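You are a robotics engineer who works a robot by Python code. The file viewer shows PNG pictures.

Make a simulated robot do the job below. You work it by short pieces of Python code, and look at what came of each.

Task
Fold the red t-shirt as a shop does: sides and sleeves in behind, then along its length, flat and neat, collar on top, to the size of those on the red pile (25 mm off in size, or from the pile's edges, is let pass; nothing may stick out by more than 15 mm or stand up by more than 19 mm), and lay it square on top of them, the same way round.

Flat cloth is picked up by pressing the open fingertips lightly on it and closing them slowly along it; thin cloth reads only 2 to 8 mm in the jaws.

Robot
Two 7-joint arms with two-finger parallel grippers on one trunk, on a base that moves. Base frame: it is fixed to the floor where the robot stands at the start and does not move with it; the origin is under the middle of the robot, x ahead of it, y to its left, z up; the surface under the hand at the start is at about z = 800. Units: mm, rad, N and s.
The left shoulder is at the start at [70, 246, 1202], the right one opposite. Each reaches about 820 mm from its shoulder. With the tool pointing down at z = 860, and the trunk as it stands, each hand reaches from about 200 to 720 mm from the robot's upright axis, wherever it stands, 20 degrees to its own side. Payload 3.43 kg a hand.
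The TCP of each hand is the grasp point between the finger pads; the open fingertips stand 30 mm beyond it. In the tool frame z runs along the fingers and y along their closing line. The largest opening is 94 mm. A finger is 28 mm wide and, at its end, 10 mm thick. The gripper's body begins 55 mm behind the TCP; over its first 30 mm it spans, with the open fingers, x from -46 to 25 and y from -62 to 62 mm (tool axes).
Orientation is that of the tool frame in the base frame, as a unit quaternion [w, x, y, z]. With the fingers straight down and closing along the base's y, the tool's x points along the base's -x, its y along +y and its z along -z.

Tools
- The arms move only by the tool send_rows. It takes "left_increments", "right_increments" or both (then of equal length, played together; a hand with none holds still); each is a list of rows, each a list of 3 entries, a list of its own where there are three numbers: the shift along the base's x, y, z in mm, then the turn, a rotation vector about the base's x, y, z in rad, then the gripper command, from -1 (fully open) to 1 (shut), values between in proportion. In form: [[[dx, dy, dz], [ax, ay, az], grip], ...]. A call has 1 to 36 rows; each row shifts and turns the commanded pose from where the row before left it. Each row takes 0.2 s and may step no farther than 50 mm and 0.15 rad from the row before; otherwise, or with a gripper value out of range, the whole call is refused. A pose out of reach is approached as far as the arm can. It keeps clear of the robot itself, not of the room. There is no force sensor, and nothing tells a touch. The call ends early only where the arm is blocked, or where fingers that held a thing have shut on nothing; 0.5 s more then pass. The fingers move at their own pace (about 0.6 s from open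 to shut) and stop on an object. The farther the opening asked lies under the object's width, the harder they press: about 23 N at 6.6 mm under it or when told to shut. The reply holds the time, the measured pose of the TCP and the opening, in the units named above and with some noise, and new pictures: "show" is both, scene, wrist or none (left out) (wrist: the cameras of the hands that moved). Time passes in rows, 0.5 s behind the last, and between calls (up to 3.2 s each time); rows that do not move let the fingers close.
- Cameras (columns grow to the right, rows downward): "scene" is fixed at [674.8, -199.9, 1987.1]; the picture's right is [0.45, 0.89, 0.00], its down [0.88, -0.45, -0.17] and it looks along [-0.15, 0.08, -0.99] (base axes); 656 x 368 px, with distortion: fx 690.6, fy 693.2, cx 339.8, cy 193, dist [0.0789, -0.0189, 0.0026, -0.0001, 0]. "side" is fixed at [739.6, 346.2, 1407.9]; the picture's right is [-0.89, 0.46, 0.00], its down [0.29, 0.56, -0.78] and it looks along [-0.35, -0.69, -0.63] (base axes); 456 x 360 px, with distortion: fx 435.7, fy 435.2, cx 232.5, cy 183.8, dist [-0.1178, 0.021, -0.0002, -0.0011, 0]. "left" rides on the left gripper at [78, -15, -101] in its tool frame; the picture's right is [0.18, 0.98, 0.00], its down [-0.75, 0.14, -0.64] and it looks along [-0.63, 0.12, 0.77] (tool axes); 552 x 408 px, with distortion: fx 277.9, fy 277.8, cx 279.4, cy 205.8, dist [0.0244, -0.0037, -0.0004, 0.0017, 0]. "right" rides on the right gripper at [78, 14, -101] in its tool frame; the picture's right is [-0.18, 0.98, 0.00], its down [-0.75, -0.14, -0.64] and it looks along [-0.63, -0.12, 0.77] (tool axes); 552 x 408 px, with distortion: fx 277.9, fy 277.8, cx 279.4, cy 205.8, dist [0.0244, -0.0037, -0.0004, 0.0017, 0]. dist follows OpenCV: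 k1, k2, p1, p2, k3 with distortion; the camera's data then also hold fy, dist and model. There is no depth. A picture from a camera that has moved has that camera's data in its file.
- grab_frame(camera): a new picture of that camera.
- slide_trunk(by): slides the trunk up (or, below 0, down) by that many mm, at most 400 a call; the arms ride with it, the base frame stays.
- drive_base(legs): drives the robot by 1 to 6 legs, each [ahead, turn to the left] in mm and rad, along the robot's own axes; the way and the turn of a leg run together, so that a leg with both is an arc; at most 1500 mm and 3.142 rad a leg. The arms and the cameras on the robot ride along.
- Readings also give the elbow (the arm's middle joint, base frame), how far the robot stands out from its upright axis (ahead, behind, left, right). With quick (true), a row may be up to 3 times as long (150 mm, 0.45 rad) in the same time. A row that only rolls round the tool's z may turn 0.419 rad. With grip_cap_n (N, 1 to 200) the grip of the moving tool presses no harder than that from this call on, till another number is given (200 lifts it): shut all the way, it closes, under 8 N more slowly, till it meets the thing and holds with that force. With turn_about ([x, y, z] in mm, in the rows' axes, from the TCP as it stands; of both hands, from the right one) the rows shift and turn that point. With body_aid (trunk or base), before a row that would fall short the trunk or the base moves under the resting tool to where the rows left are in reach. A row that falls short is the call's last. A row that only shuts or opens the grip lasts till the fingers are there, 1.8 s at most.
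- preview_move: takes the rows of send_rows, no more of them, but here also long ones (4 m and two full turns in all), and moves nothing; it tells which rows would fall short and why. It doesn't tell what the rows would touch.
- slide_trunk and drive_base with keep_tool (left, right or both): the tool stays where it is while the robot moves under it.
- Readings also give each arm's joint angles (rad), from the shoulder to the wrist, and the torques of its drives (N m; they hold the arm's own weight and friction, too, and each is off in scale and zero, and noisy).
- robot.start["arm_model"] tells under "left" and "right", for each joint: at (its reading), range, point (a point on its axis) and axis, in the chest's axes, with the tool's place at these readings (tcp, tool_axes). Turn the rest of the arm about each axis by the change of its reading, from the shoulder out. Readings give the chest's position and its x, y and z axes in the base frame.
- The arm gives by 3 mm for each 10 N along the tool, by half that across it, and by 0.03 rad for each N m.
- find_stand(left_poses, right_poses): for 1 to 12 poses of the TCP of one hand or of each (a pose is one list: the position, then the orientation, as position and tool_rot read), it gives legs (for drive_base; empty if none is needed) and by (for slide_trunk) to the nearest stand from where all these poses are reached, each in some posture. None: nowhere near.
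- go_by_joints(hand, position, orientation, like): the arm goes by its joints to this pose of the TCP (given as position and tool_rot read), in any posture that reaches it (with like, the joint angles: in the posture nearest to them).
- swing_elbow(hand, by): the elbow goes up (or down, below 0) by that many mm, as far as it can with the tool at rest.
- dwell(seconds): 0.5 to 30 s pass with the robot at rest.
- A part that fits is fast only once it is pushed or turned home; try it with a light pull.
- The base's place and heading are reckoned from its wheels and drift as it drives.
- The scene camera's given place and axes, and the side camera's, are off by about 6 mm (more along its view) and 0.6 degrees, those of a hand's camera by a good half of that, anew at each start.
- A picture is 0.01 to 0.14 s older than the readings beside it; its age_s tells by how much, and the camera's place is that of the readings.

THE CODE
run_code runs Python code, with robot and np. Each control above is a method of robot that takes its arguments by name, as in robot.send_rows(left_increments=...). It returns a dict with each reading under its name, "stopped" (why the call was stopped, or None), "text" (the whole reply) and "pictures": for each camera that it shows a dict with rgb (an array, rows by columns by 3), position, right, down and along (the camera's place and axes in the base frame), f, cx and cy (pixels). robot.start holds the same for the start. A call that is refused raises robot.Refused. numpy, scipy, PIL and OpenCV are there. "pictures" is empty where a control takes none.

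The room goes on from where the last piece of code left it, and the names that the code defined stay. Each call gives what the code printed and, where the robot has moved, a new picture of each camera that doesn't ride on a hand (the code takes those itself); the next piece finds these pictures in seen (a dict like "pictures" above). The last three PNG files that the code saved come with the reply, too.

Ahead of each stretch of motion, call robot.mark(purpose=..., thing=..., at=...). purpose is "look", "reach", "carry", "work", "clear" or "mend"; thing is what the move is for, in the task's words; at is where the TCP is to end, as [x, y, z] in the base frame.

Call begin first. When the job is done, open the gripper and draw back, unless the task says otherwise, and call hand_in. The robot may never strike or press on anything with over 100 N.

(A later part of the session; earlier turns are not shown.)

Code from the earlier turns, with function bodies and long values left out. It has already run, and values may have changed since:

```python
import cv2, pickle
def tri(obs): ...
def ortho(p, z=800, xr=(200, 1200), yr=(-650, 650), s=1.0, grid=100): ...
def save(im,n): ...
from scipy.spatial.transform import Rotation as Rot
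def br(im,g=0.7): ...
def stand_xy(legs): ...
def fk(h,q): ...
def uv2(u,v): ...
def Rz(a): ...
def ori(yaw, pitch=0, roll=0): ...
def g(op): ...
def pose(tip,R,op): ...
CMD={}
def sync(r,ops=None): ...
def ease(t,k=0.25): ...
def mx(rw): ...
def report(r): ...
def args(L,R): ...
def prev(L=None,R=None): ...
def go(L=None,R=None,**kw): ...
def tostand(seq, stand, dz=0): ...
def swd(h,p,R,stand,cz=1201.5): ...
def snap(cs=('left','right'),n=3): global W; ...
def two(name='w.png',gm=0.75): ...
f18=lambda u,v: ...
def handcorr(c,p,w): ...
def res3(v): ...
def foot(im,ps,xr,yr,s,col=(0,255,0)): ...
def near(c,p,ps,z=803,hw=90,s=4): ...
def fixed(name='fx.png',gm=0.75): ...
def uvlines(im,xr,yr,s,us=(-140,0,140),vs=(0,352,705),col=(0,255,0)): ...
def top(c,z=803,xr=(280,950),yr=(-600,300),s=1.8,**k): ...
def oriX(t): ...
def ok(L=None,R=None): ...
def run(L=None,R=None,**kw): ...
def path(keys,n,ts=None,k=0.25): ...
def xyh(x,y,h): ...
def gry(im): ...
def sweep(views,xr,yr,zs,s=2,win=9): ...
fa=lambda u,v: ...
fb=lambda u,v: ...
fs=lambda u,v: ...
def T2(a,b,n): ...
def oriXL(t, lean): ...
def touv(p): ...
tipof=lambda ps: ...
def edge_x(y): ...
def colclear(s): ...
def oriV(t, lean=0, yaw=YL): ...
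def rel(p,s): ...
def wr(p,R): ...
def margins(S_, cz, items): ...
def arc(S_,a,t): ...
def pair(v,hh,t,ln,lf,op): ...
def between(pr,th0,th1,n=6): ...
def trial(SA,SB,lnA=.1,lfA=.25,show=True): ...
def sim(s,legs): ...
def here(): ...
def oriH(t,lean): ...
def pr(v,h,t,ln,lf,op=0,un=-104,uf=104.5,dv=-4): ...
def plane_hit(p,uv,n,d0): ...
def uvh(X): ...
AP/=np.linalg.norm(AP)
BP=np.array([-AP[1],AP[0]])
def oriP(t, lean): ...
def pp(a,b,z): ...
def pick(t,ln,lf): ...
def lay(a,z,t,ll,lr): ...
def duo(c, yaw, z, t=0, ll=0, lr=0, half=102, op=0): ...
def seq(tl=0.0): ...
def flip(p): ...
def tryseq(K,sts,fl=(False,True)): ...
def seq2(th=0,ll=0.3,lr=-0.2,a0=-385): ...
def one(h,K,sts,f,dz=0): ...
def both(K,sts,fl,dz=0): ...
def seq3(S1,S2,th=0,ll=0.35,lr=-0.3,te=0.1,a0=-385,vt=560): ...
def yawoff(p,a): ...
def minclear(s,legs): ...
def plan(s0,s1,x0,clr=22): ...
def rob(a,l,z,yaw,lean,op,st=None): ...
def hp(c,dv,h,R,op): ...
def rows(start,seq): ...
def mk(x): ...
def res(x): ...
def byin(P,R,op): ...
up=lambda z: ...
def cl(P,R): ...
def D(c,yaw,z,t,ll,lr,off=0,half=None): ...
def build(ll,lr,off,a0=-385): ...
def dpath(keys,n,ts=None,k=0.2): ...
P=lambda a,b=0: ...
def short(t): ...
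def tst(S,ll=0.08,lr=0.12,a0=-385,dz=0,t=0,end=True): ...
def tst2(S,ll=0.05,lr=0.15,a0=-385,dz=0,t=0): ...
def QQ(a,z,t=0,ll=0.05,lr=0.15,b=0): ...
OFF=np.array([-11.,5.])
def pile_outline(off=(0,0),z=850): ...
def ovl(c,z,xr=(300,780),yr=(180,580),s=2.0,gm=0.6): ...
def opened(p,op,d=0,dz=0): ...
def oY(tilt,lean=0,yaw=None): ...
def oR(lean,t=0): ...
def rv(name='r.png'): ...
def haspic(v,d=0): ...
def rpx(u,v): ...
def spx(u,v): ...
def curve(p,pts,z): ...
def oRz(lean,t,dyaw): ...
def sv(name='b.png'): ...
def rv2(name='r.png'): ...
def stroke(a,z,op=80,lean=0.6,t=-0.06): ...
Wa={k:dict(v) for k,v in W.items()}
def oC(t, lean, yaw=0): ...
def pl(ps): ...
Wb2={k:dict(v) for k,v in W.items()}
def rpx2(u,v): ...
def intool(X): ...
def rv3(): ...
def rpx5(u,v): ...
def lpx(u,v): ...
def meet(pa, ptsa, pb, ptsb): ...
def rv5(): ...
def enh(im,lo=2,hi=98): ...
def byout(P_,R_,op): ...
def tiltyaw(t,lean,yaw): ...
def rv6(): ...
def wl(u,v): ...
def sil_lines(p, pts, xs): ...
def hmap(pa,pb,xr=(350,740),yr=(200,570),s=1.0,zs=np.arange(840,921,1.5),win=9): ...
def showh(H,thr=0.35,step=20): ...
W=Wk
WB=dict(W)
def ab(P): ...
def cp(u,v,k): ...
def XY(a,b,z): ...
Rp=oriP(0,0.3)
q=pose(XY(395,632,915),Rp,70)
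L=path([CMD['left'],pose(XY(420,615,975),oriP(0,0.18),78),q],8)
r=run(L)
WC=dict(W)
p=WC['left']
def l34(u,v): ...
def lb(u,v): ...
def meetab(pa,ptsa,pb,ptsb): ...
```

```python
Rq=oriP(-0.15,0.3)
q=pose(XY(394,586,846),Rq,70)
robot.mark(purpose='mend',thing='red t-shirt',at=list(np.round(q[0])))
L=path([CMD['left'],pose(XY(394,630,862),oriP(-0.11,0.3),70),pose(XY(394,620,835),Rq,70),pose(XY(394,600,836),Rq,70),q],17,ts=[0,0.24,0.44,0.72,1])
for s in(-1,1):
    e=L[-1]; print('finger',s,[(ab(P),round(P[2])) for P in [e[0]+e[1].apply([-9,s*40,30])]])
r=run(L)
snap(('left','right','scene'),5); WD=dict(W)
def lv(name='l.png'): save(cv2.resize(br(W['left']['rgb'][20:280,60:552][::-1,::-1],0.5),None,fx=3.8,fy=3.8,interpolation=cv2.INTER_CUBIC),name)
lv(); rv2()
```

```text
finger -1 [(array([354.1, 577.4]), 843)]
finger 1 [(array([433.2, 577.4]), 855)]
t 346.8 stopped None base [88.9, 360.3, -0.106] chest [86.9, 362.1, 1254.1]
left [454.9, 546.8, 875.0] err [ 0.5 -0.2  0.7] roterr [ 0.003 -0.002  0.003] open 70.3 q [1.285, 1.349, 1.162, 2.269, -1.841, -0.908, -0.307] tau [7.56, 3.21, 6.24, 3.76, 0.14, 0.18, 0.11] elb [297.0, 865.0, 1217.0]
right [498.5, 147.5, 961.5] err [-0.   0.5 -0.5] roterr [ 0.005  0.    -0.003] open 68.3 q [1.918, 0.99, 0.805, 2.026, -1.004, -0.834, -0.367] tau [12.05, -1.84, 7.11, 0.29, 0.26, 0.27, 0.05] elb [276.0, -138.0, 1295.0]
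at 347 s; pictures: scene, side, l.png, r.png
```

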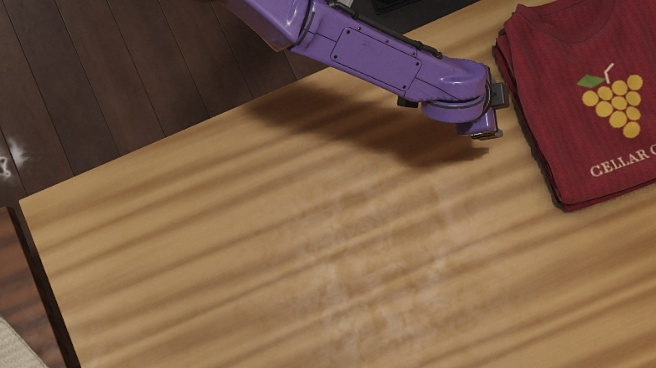

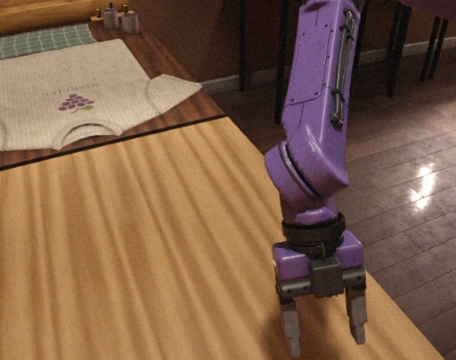

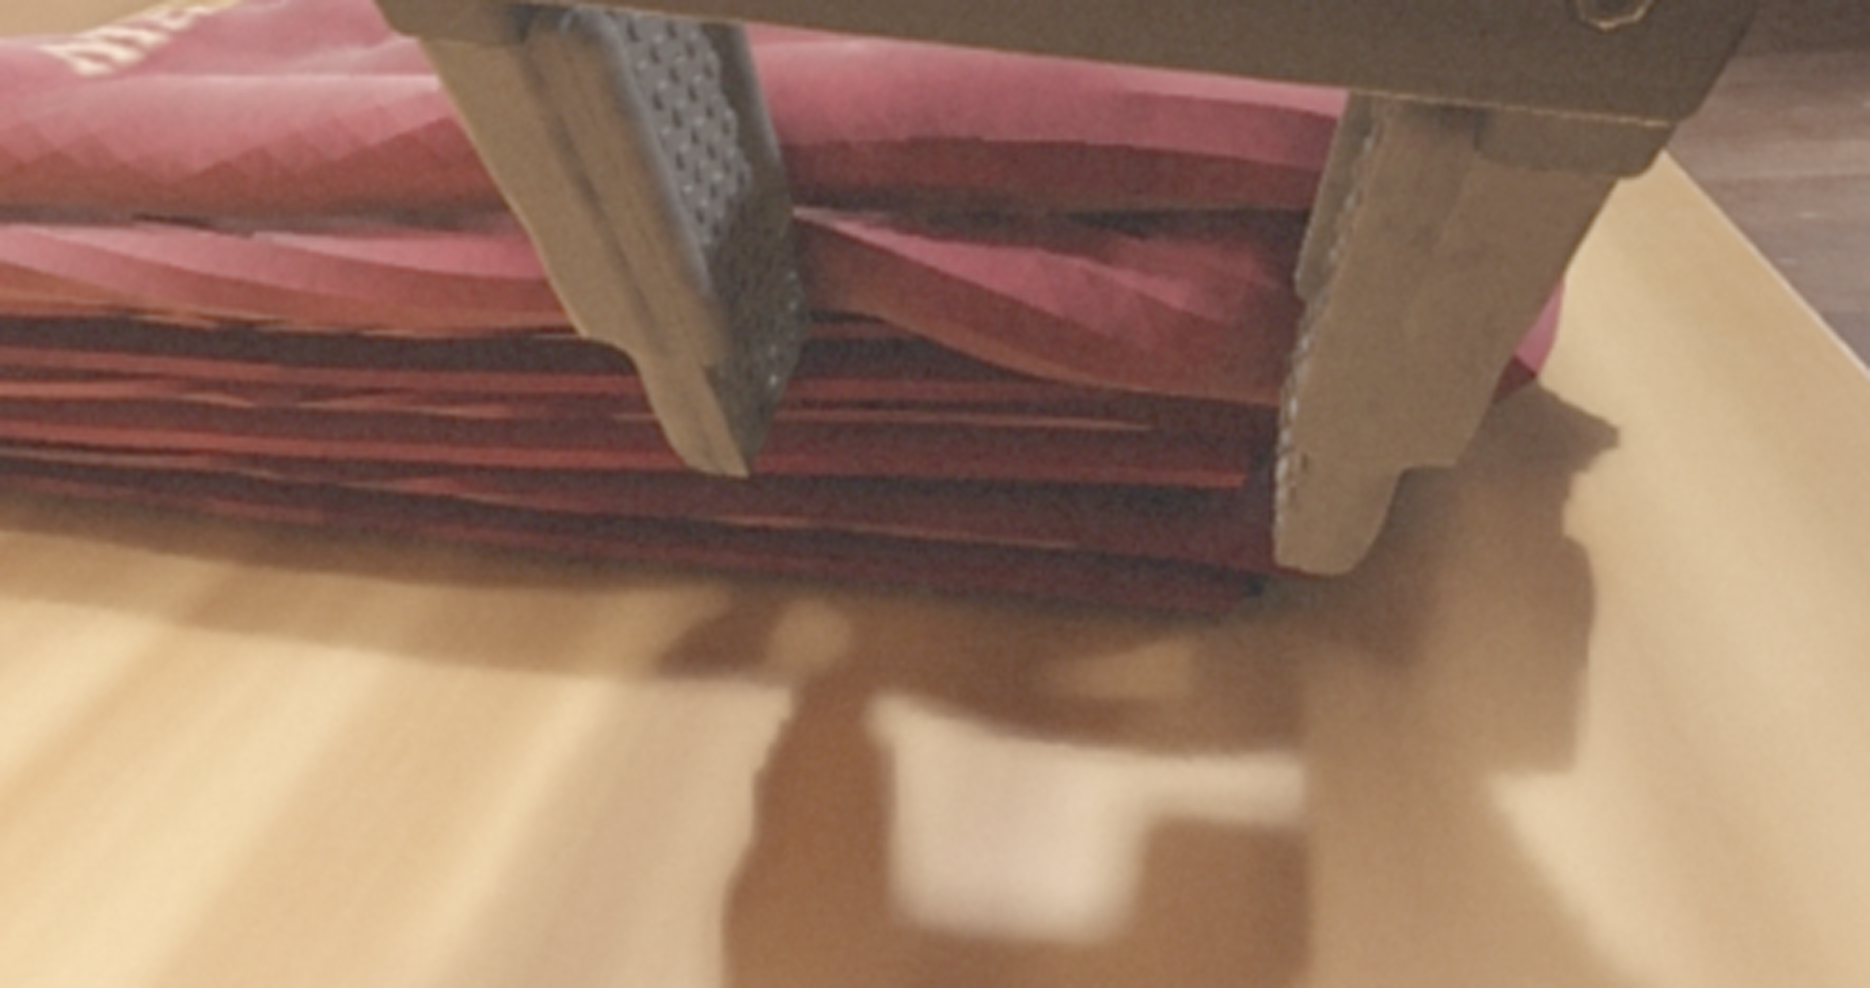

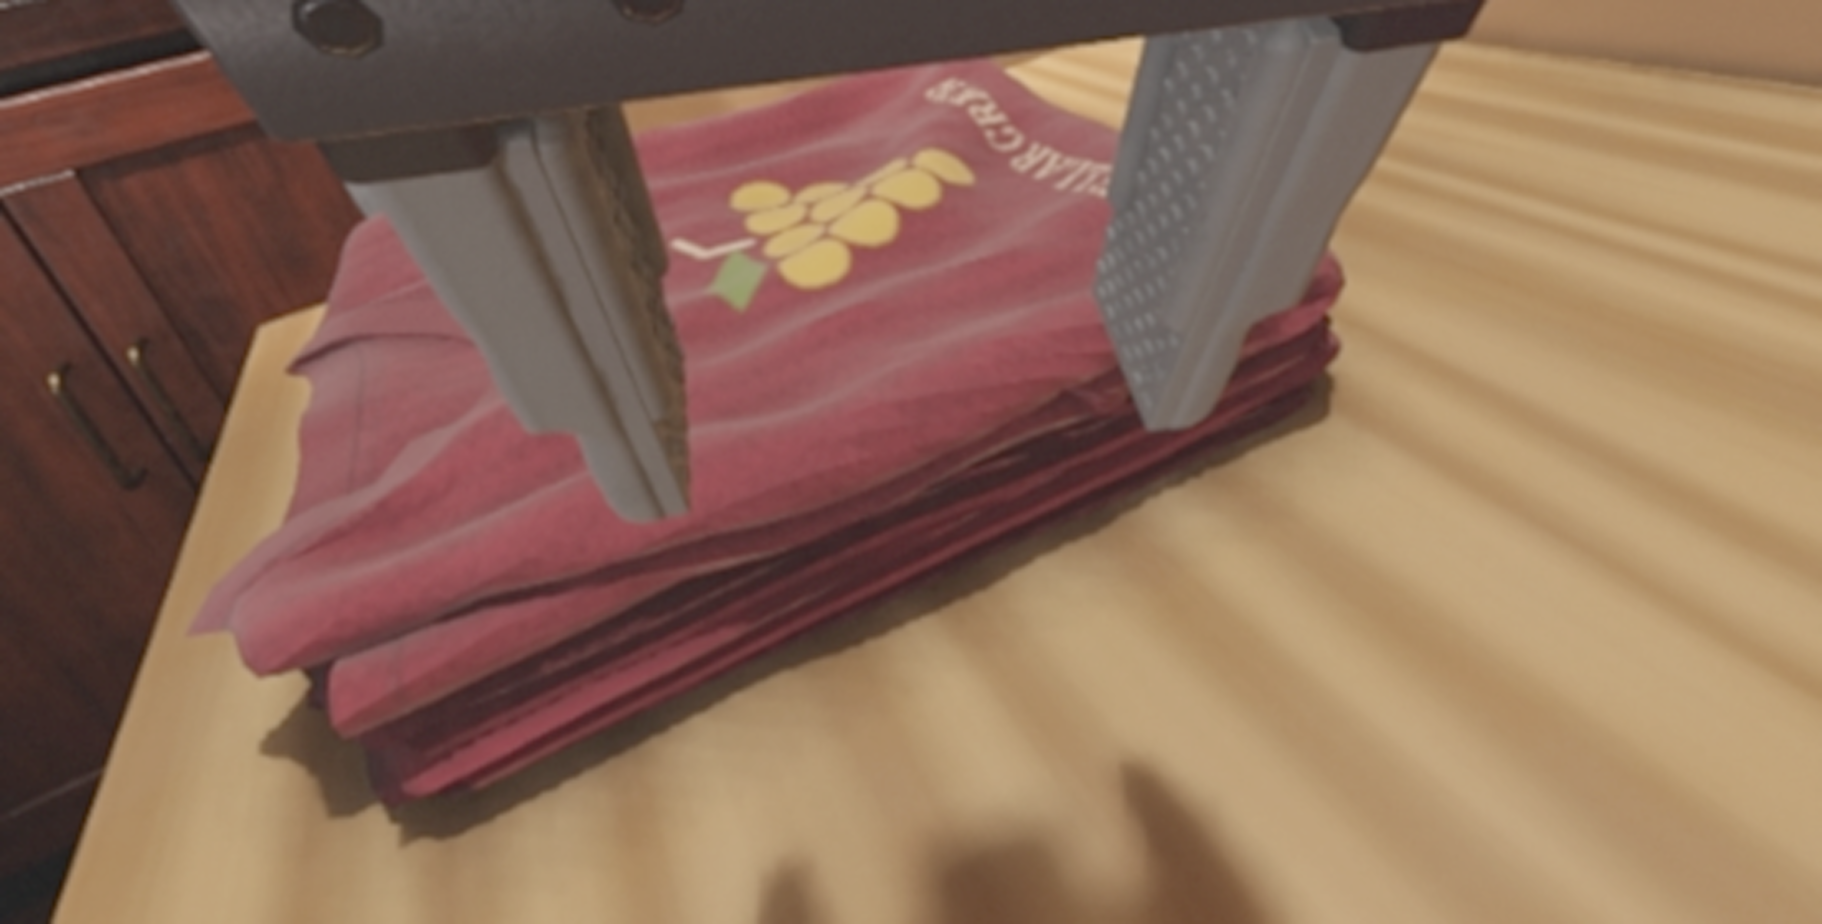

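```python
def lvp(u,v): return (551-((u+0.5)/3.8-0.5), 279-((v+0.5)/3.8-0.5))
p=WD['left']; print(np.round(p['position']),ab(p['position']))
Z=np.array([0,0,1.])
for nm,pts in [('hem low',[(0,312),(300,328),(560,335),(850,312),(1000,365),(1100,388),(1275,402),(1535,375)]),('hem top',[(0,225),(300,232),(520,232),(850,210),(1000,228),(1200,240)]),('upper low',[(0,205),(400,215),(850,200),(1100,210),(1300,208)])]:
    print(nm)
    for z in (845,855,865,875): print(z,[tuple(ab(plane_hit(p,lvp(*u),Z,z)).tolist()) for u in pts])
print('shadow now',[tuple(ab(plane_hit(p,lvp(*u),Z,799)).tolist()) for u in [(0,590),(300,645),(600,680),(790,690),(900,700),(1000,730),(1150,750),(1300,752),(1570,770)]])
pc=WC['left']
print('shadow before',[tuple(ab(plane_hit(pc,l34(*u),Z,799)).tolist()) for u in [(1400,385),(1200,325),(1050,280),(900,232),(800,220),(720,235),(645,235)]])
save(np.hstack([br(ortho(pc,799,(330,600),(480,680),4,50),0.7),br(ortho(p,799,(330,600),(480,680),4,50),0.7)]),'o.png')
```

```text
[441. 655. 945.] [364.3 700.2]
hem low
845 [(616.0, 558.6), (541.8, 561.8), (486.8, 562.1), (434.7, 553.0), (404.2, 567.3), (387.3, 572.4), (361.0, 574.4), (323.8, 565.8)]
855 [(590.9, 572.7), (524.1, 575.6), (474.6, 575.8), (427.7, 567.6), (400.2, 580.6), (385.0, 585.2), (361.3, 586.9), (327.8, 579.2)]
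865 [(565.8, 586.8), (506.4, 589.4), (462.4, 589.6), (420.7, 582.3), (396.2, 593.8), (382.7, 597.9), (361.6, 599.4), (331.9, 592.6)]
875 [(540.7, 600.9), (488.8, 603.2), (450.2, 603.4), (413.7, 597.0), (392.3, 607.1), (380.4, 610.6), (362.0, 612.0), (335.9, 606.0)]
hem top
845 [(660.7, 522.4), (574.4, 525.1), (519.5, 524.7), (447.8, 514.8), (413.7, 522.4), (374.2, 526.7)]
855 [(631.2, 540.1), (553.5, 542.6), (504.0, 542.2), (439.5, 533.3), (408.8, 540.1), (373.2, 544.0)]
865 [(601.6, 557.9), (532.5, 560.0), (488.5, 559.7), (431.1, 551.8), (403.9, 557.8), (372.2, 561.3)]
875 [(572.1, 575.6), (511.6, 577.5), (473.1, 577.2), (422.8, 570.2), (398.9, 575.5), (371.2, 578.6)]
upper low
845 [(673.4, 512.2), (555.0, 517.2), (449.3, 510.3), (394.6, 514.9), (355.7, 514.2)]
855 [(642.6, 530.9), (536.0, 535.4), (440.8, 529.2), (391.6, 533.4), (356.5, 532.7)]
865 [(611.8, 549.7), (517.0, 553.6), (432.4, 548.2), (388.6, 551.8), (357.4, 551.3)]
875 [(580.9, 568.4), (498.0, 571.9), (423.9, 567.1), (385.6, 570.3), (358.2, 569.8)]
shadow now [(611.3, 590.3), (535.0, 597.1), (473.4, 598.8), (439.1, 597.4), (420.0, 597.4), (402.5, 601.0), (378.9, 601.7), (356.8, 599.5), (319.4, 597.8)]
shadow before [(520.7, 597.9), (461.0, 604.4), (419.7, 608.7), (381.1, 613.3), (357.2, 611.2), (338.1, 603.3), (319.9, 599.3)]
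at 347 s; pictures: o.png
```

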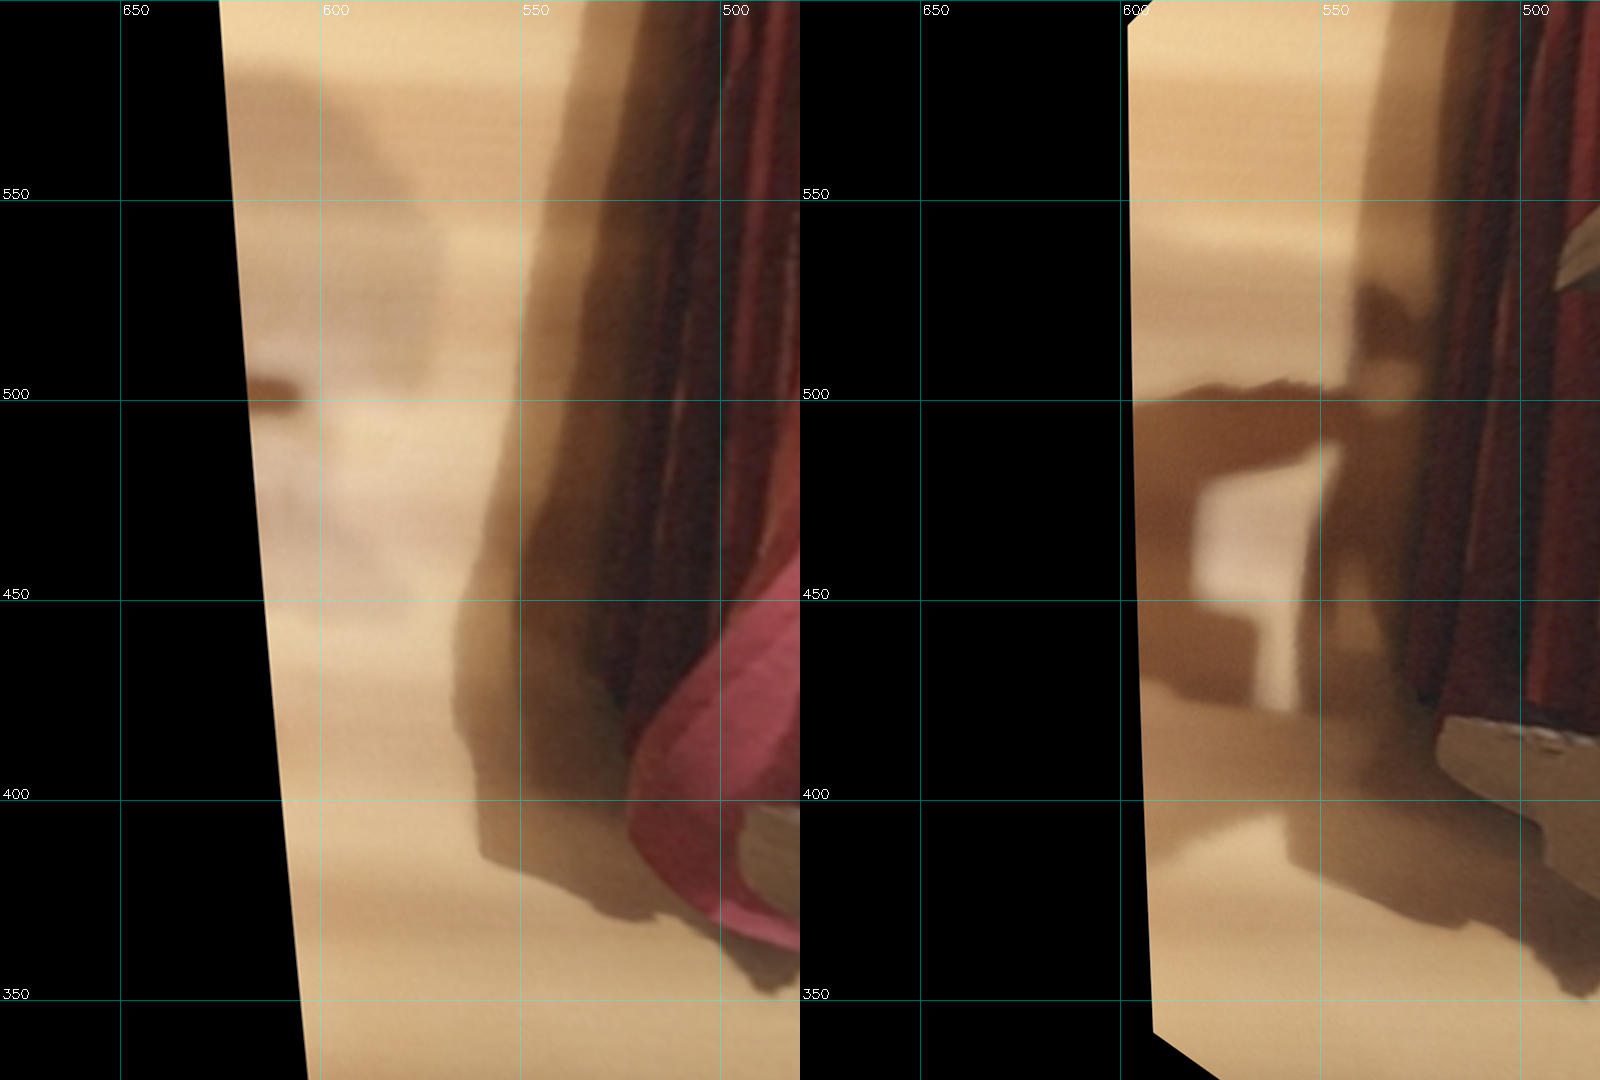

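```python
Rq2=oriP(-0.10,0.3)
q=pose(XY(394,579,849),Rq2,70)
robot.mark(purpose='mend',thing='red t-shirt',at=list(np.round(q[0])))
L=path([CMD['left'],q],3)+[q]
r=run(L); snap(('left',),2); WE=dict(W)
q2=pose(XY(440,618,915),oriP(0,0.2),76)
robot.mark(purpose='mend',thing='red t-shirt',at=list(np.round(q2[0])))
L=path([q,pose(XY(394,602,851),Rq2,70),pose(XY(410,616,880),oriP(-0.06,0.26),72),q2],10,ts=[0,0.36,0.68,1])
r=run(L)
snap(('left','right','scene'),6); WF=dict(W)
lv(); rv2()
save(np.hstack([br(ortho(pc,799,(330,740),(480,680),2.6,50),0.7),br(ortho(W['left'],799,(330,740),(480,680),2.6,50),0.7)]),'o.png')
```

```text
t 347.9 stopped None base [88.9, 360.3, -0.106] chest [87.1, 362.0, 1254.1]
left [455.9, 539.1, 877.9] err [ 0.9 -0.8  0.4] roterr [ 0.002 -0.007  0.003] open 70.3 q [1.306, 1.312, 1.168, 2.251, -1.756, -0.946, -0.307] tau [7.84, 1.83, 6.26, 3.08, 0.17, 0.4, 0.02] elb [307.0, 860.0, 1216.0]
right [498.6, 147.5, 961.4] err [ 0.1  0.5 -0.6] roterr [ 0.005  0.    -0.003] open 68.3 q [1.918, 0.99, 0.805, 2.026, -1.004, -0.834, -0.367] tau [11.83, -1.92, 7.25, 0.25, 0.3, 0.24, 0.05] elb [276.0, -138.0, 1295.0]
t 350.4 stopped None base [88.9, 360.3, -0.106] chest [87.0, 362.0, 1254.1]
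left [508.4, 569.7, 945.1] err [ 0.7 -0.6  0.7] roterr [-0.001  0.     0.001] open 76.6 q [1.522, 1.3, 1.237, 2.15, -1.29, -1.309, -0.372] tau [9.47, 0.57, 7.83, 1.26, 0.25, 0.05, 0.09] elb [316.0, 858.0, 1239.0]
right [498.6, 147.5, 961.4] err [ 0.1  0.5 -0.6] roterr [ 0.005  0.    -0.003] open 68.3 q [1.918, 0.99, 0.805, 2.026, -1.004, -0.834, -0.367] tau [11.78, -2.04, 7.23, 0.06, 0.31, 0.27, 0.03] elb [276.0, -138.0, 1295.0]
at 350 s; pictures: scene, side, l.png, r.png, o.png
```

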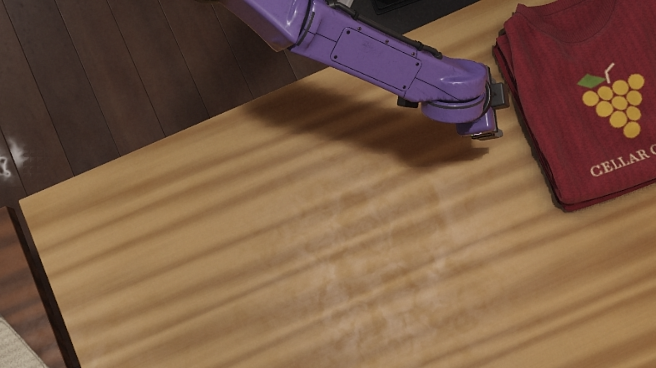

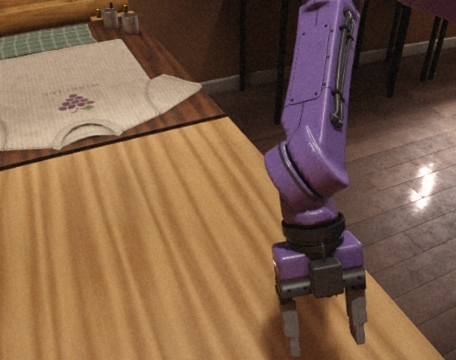

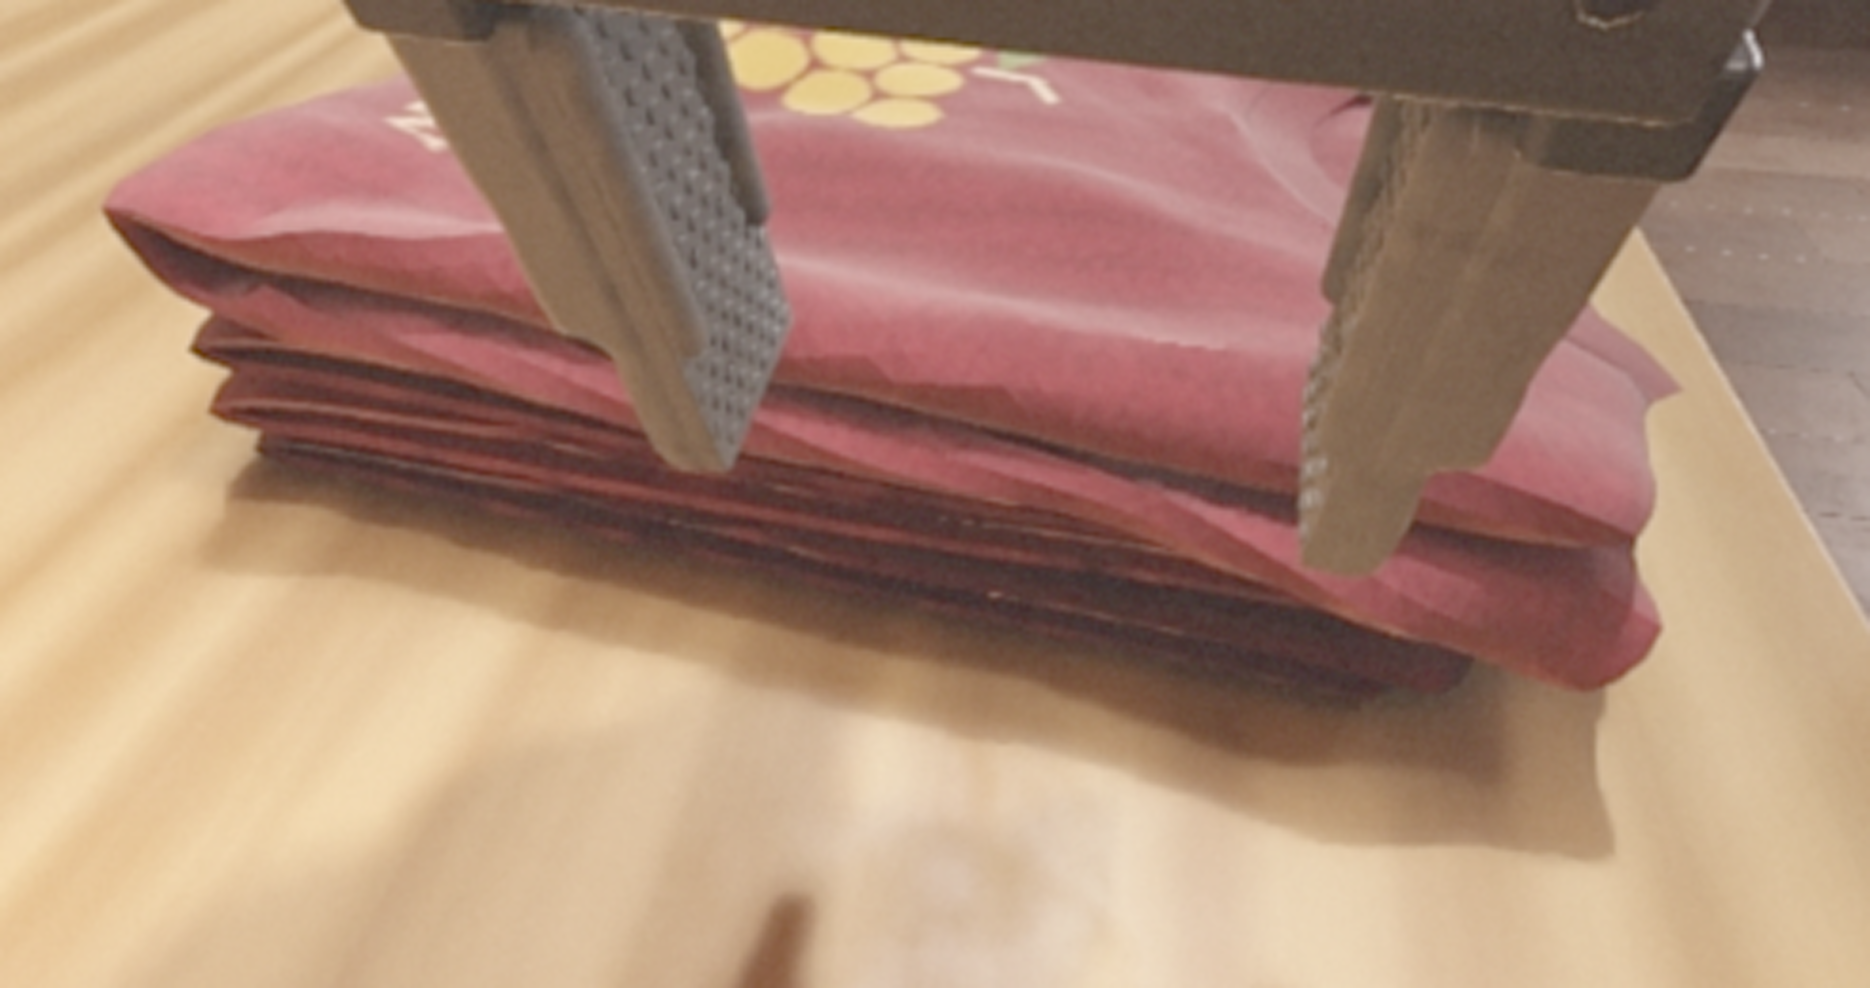

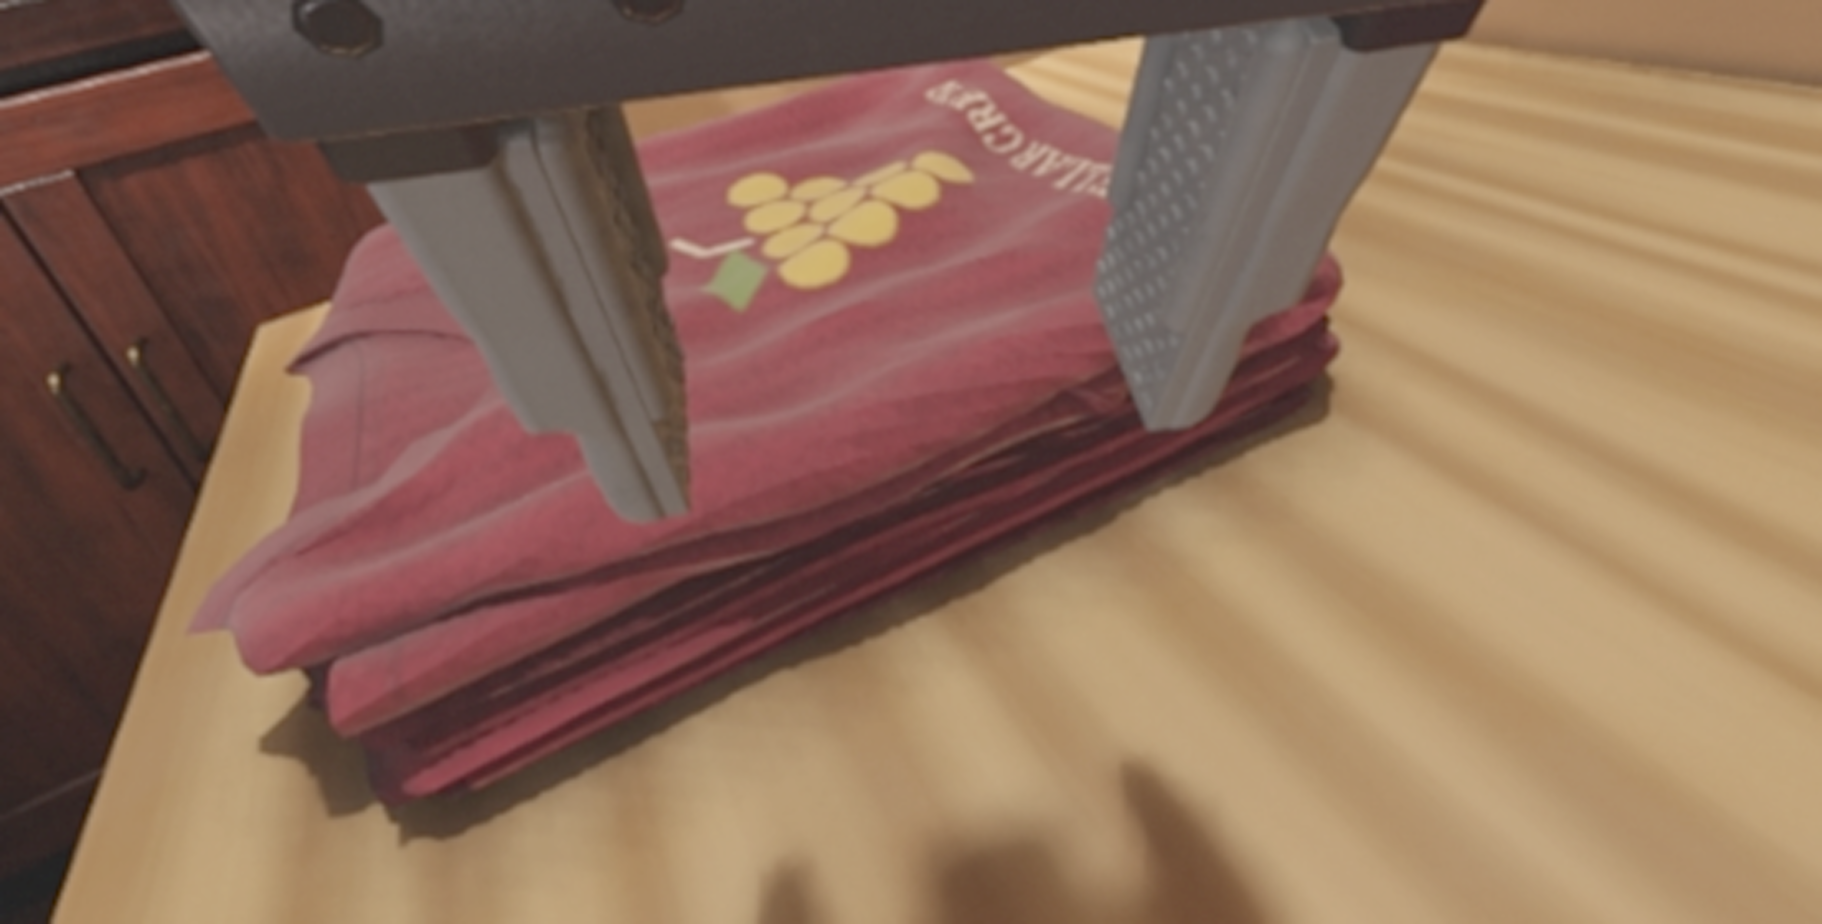

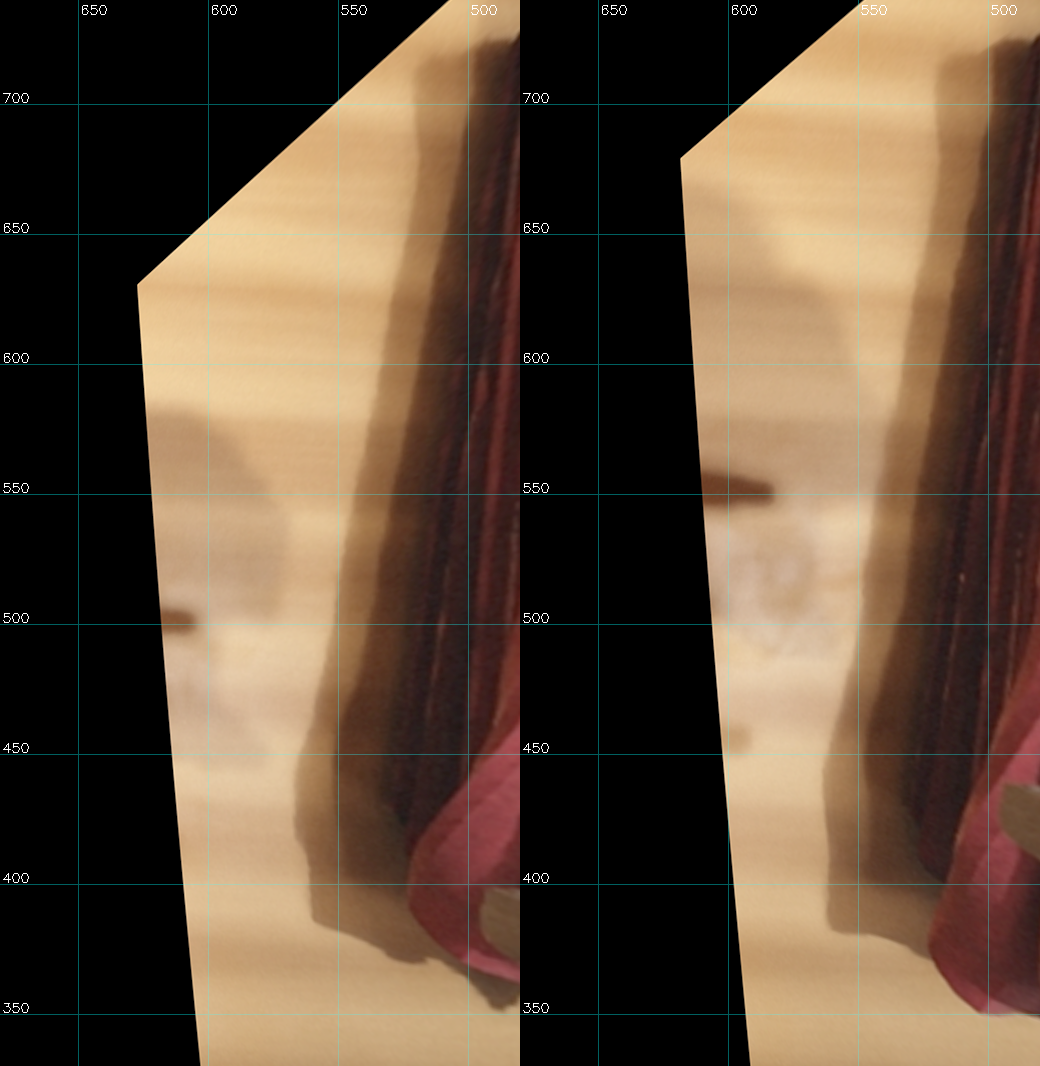

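```python
pf=WF['left']
for z in (840,850): print(z,[tuple(ab(plane_hit(pf,lvp(*u),Z,z)).tolist()) for u in [(1660,630),(1595,690),(1500,672),(1400,635),(1250,580),(1120,530),(900,475),(600,425),(400,365)]])
def oS(phi,yaw=0.0):
    z=np.r_[BP*np.cos(phi),-np.sin(phi)]; x=np.r_[-AP,0]; y=np.cross(z,x)
    return Rz(yaw)*Rot.from_matrix(np.c_[x,y,z])
for phi in (0.35,0.45,0.6):
    Rs=oS(phi); print(phi,np.round(Rs.as_matrix()[:,1],2),round((Rs*CMD['right'][1].inv()).magnitude(),2))
    Rr=path([CMD['right'],pose(XY(376,262,866),Rs,30)],14)+[pose(XY(376,300,853),Rs,30),pose(XY(376,318,850),Rs,30)]
    prev(None,Rr)
sc=dict(WF['scene']); sc['position']=np.array(sc['position'])+np.r_[OFF,0]
save(cv2.resize(br(WF['right']['rgb'][10:150,330:510][::-1,::-1],0.5),None,fx=9,fy=9,interpolation=cv2.INTER_CUBIC),'r.png')
```

```text
840 [(316.0, 573.2), (332.4, 590.2), (350.1, 590.1), (368.9, 585.7), (399.2, 578.8), (427.8, 571.6), (479.5, 566.6), (553.1, 566.4), (610.7, 557.7)]
850 [(321.9, 581.1), (337.3, 597.2), (354.1, 597.1), (371.9, 593.0), (400.6, 586.4), (427.7, 579.6), (476.6, 574.8), (546.3, 574.6), (600.8, 566.4)]
0.35 [0.04 0.34 0.94] 1.5
{'right_increments': (np.float64(40.2), np.float64(0.143))} every row is in reach
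0.45 [0.05 0.43 0.9 ] 1.46
{'right_increments': (np.float64(40.2), np.float64(0.139))} every row is in reach
0.6 [0.06 0.56 0.83] 1.41
{'right_increments': (np.float64(40.2), np.float64(0.134))} every row is in reach
at 350 s; pictures: scene, side, r.png
```

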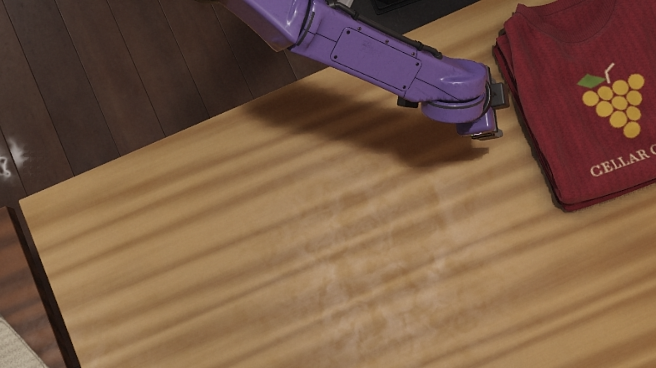

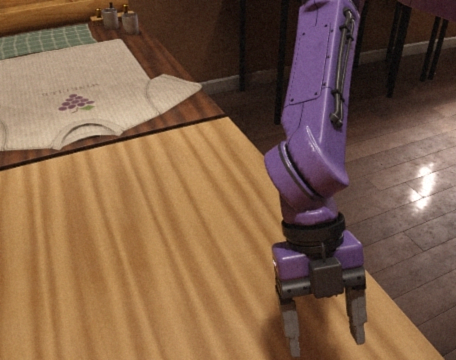

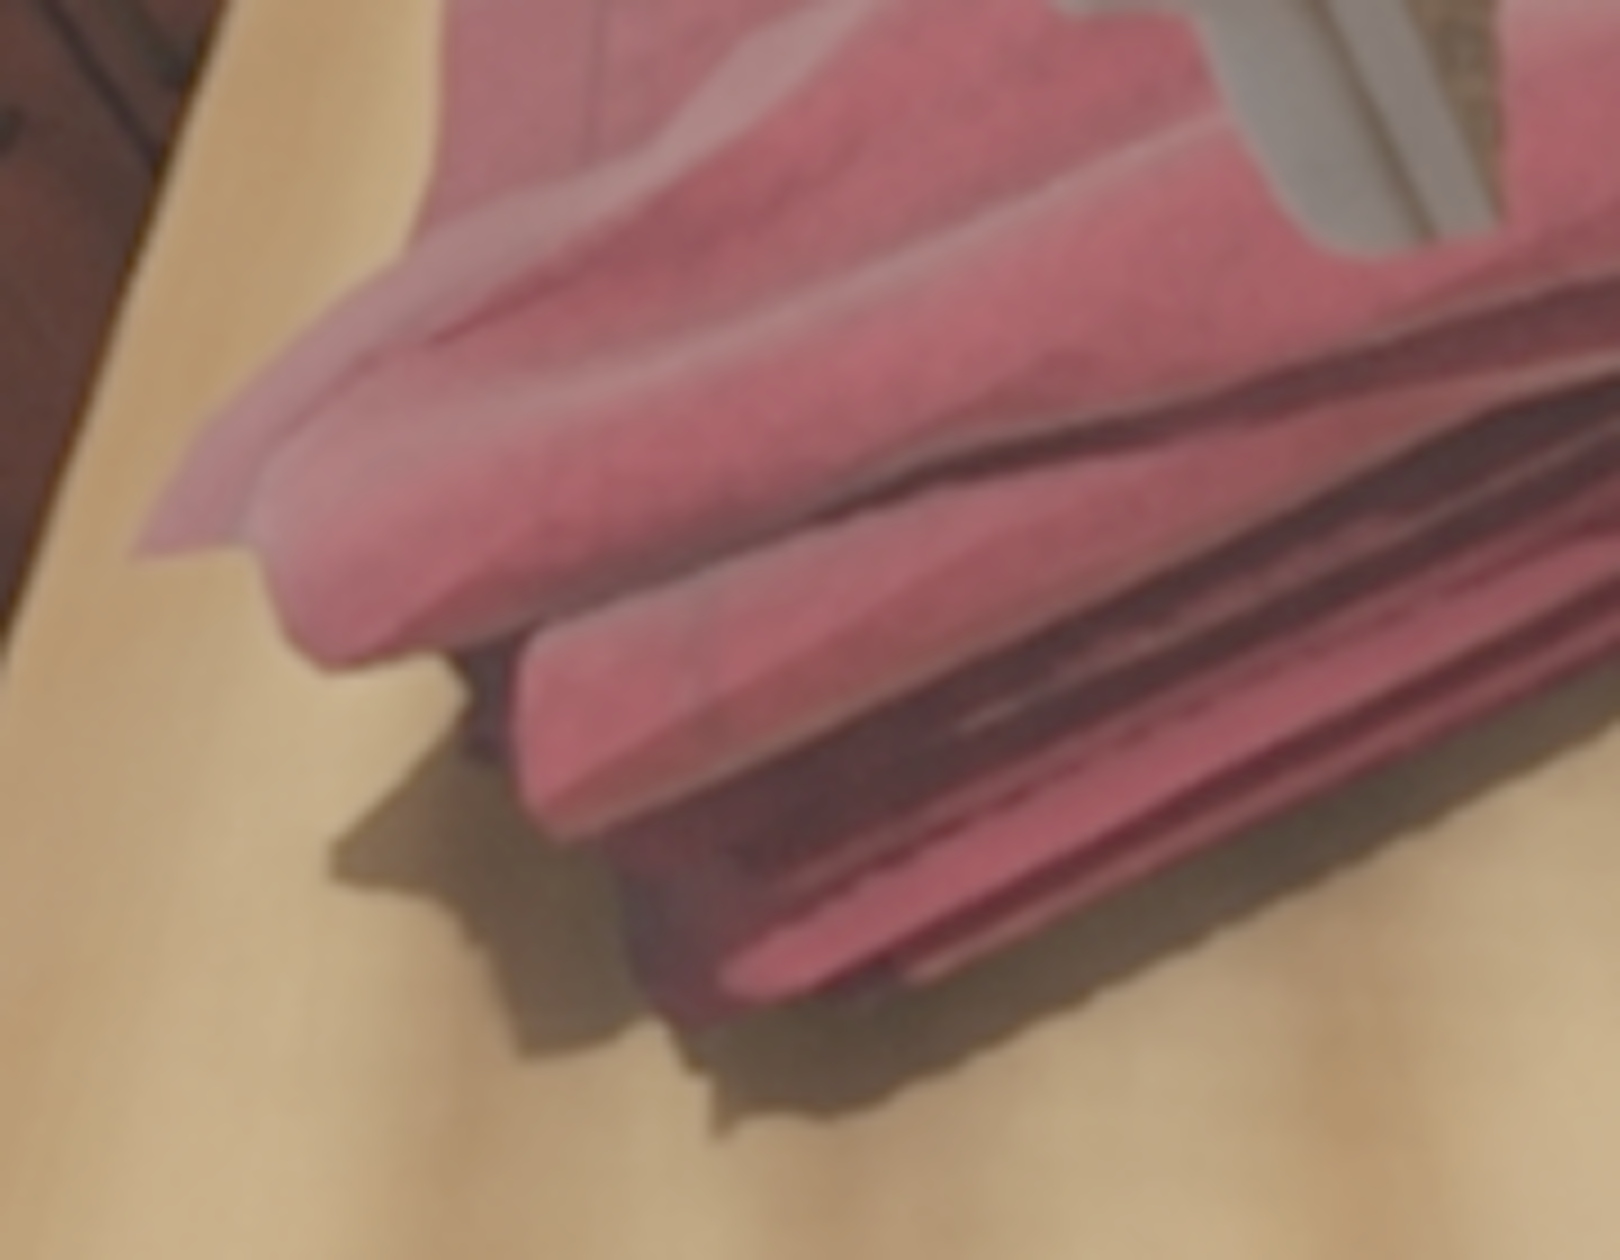

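```python
Rs=oS(0.4)
q=pose(XY(374,262,866),Rs,30)
robot.mark(purpose='mend',thing='red t-shirt',at=list(np.round(q[0])))
Rr=path([CMD['right'],q],14)
print(min(round((p+R.apply([x,y,z]))[2]) for p,R,o in Rr for x in(-46,25) for y in(-62,62) for z in(-55,-85)),min(round((p+R.apply([78,14,-101]))[2]) for p,R,o in Rr))
r=run(None,Rr)
snap(('left','right','scene'),6); WG=dict(W)
def rs(name='r.png',k=3.0): save(cv2.resize(br(np.rot90(W['right']['rgb'][0:330,60:500],1).copy(),0.5),None,fx=k,fy=k,interpolation=cv2.INTER_CUBIC),name)
rs(); sv()
```

```text
842 930
t 353.6 stopped None base [88.9, 360.3, -0.106] chest [86.9, 361.9, 1254.1]
left [508.4, 569.5, 945.3] err [ 0.7 -0.8  0.9] roterr [-0.001  0.     0.001] open 76.6 q [1.522, 1.3, 1.239, 2.15, -1.29, -1.309, -0.372] tau [9.09, 0.91, 7.56, 1.52, 0.16, 0.13, 0.09] elb [317.0, 858.0, 1239.0]
right [398.4, 191.4, 877.1] err [ 0.3  0.8 -0.6] roterr [ 0.003 -0.003 -0.002] open 30.4 q [1.168, 1.176, 1.038, 1.941, 0.065, -0.634, -0.632] tau [7.96, 3.22, 5.32, 3.53, 0.47, -0.52, 0.03] elb [219.0, -159.0, 1187.0]
at 354 s; pictures: scene, side, r.png, b.png
```

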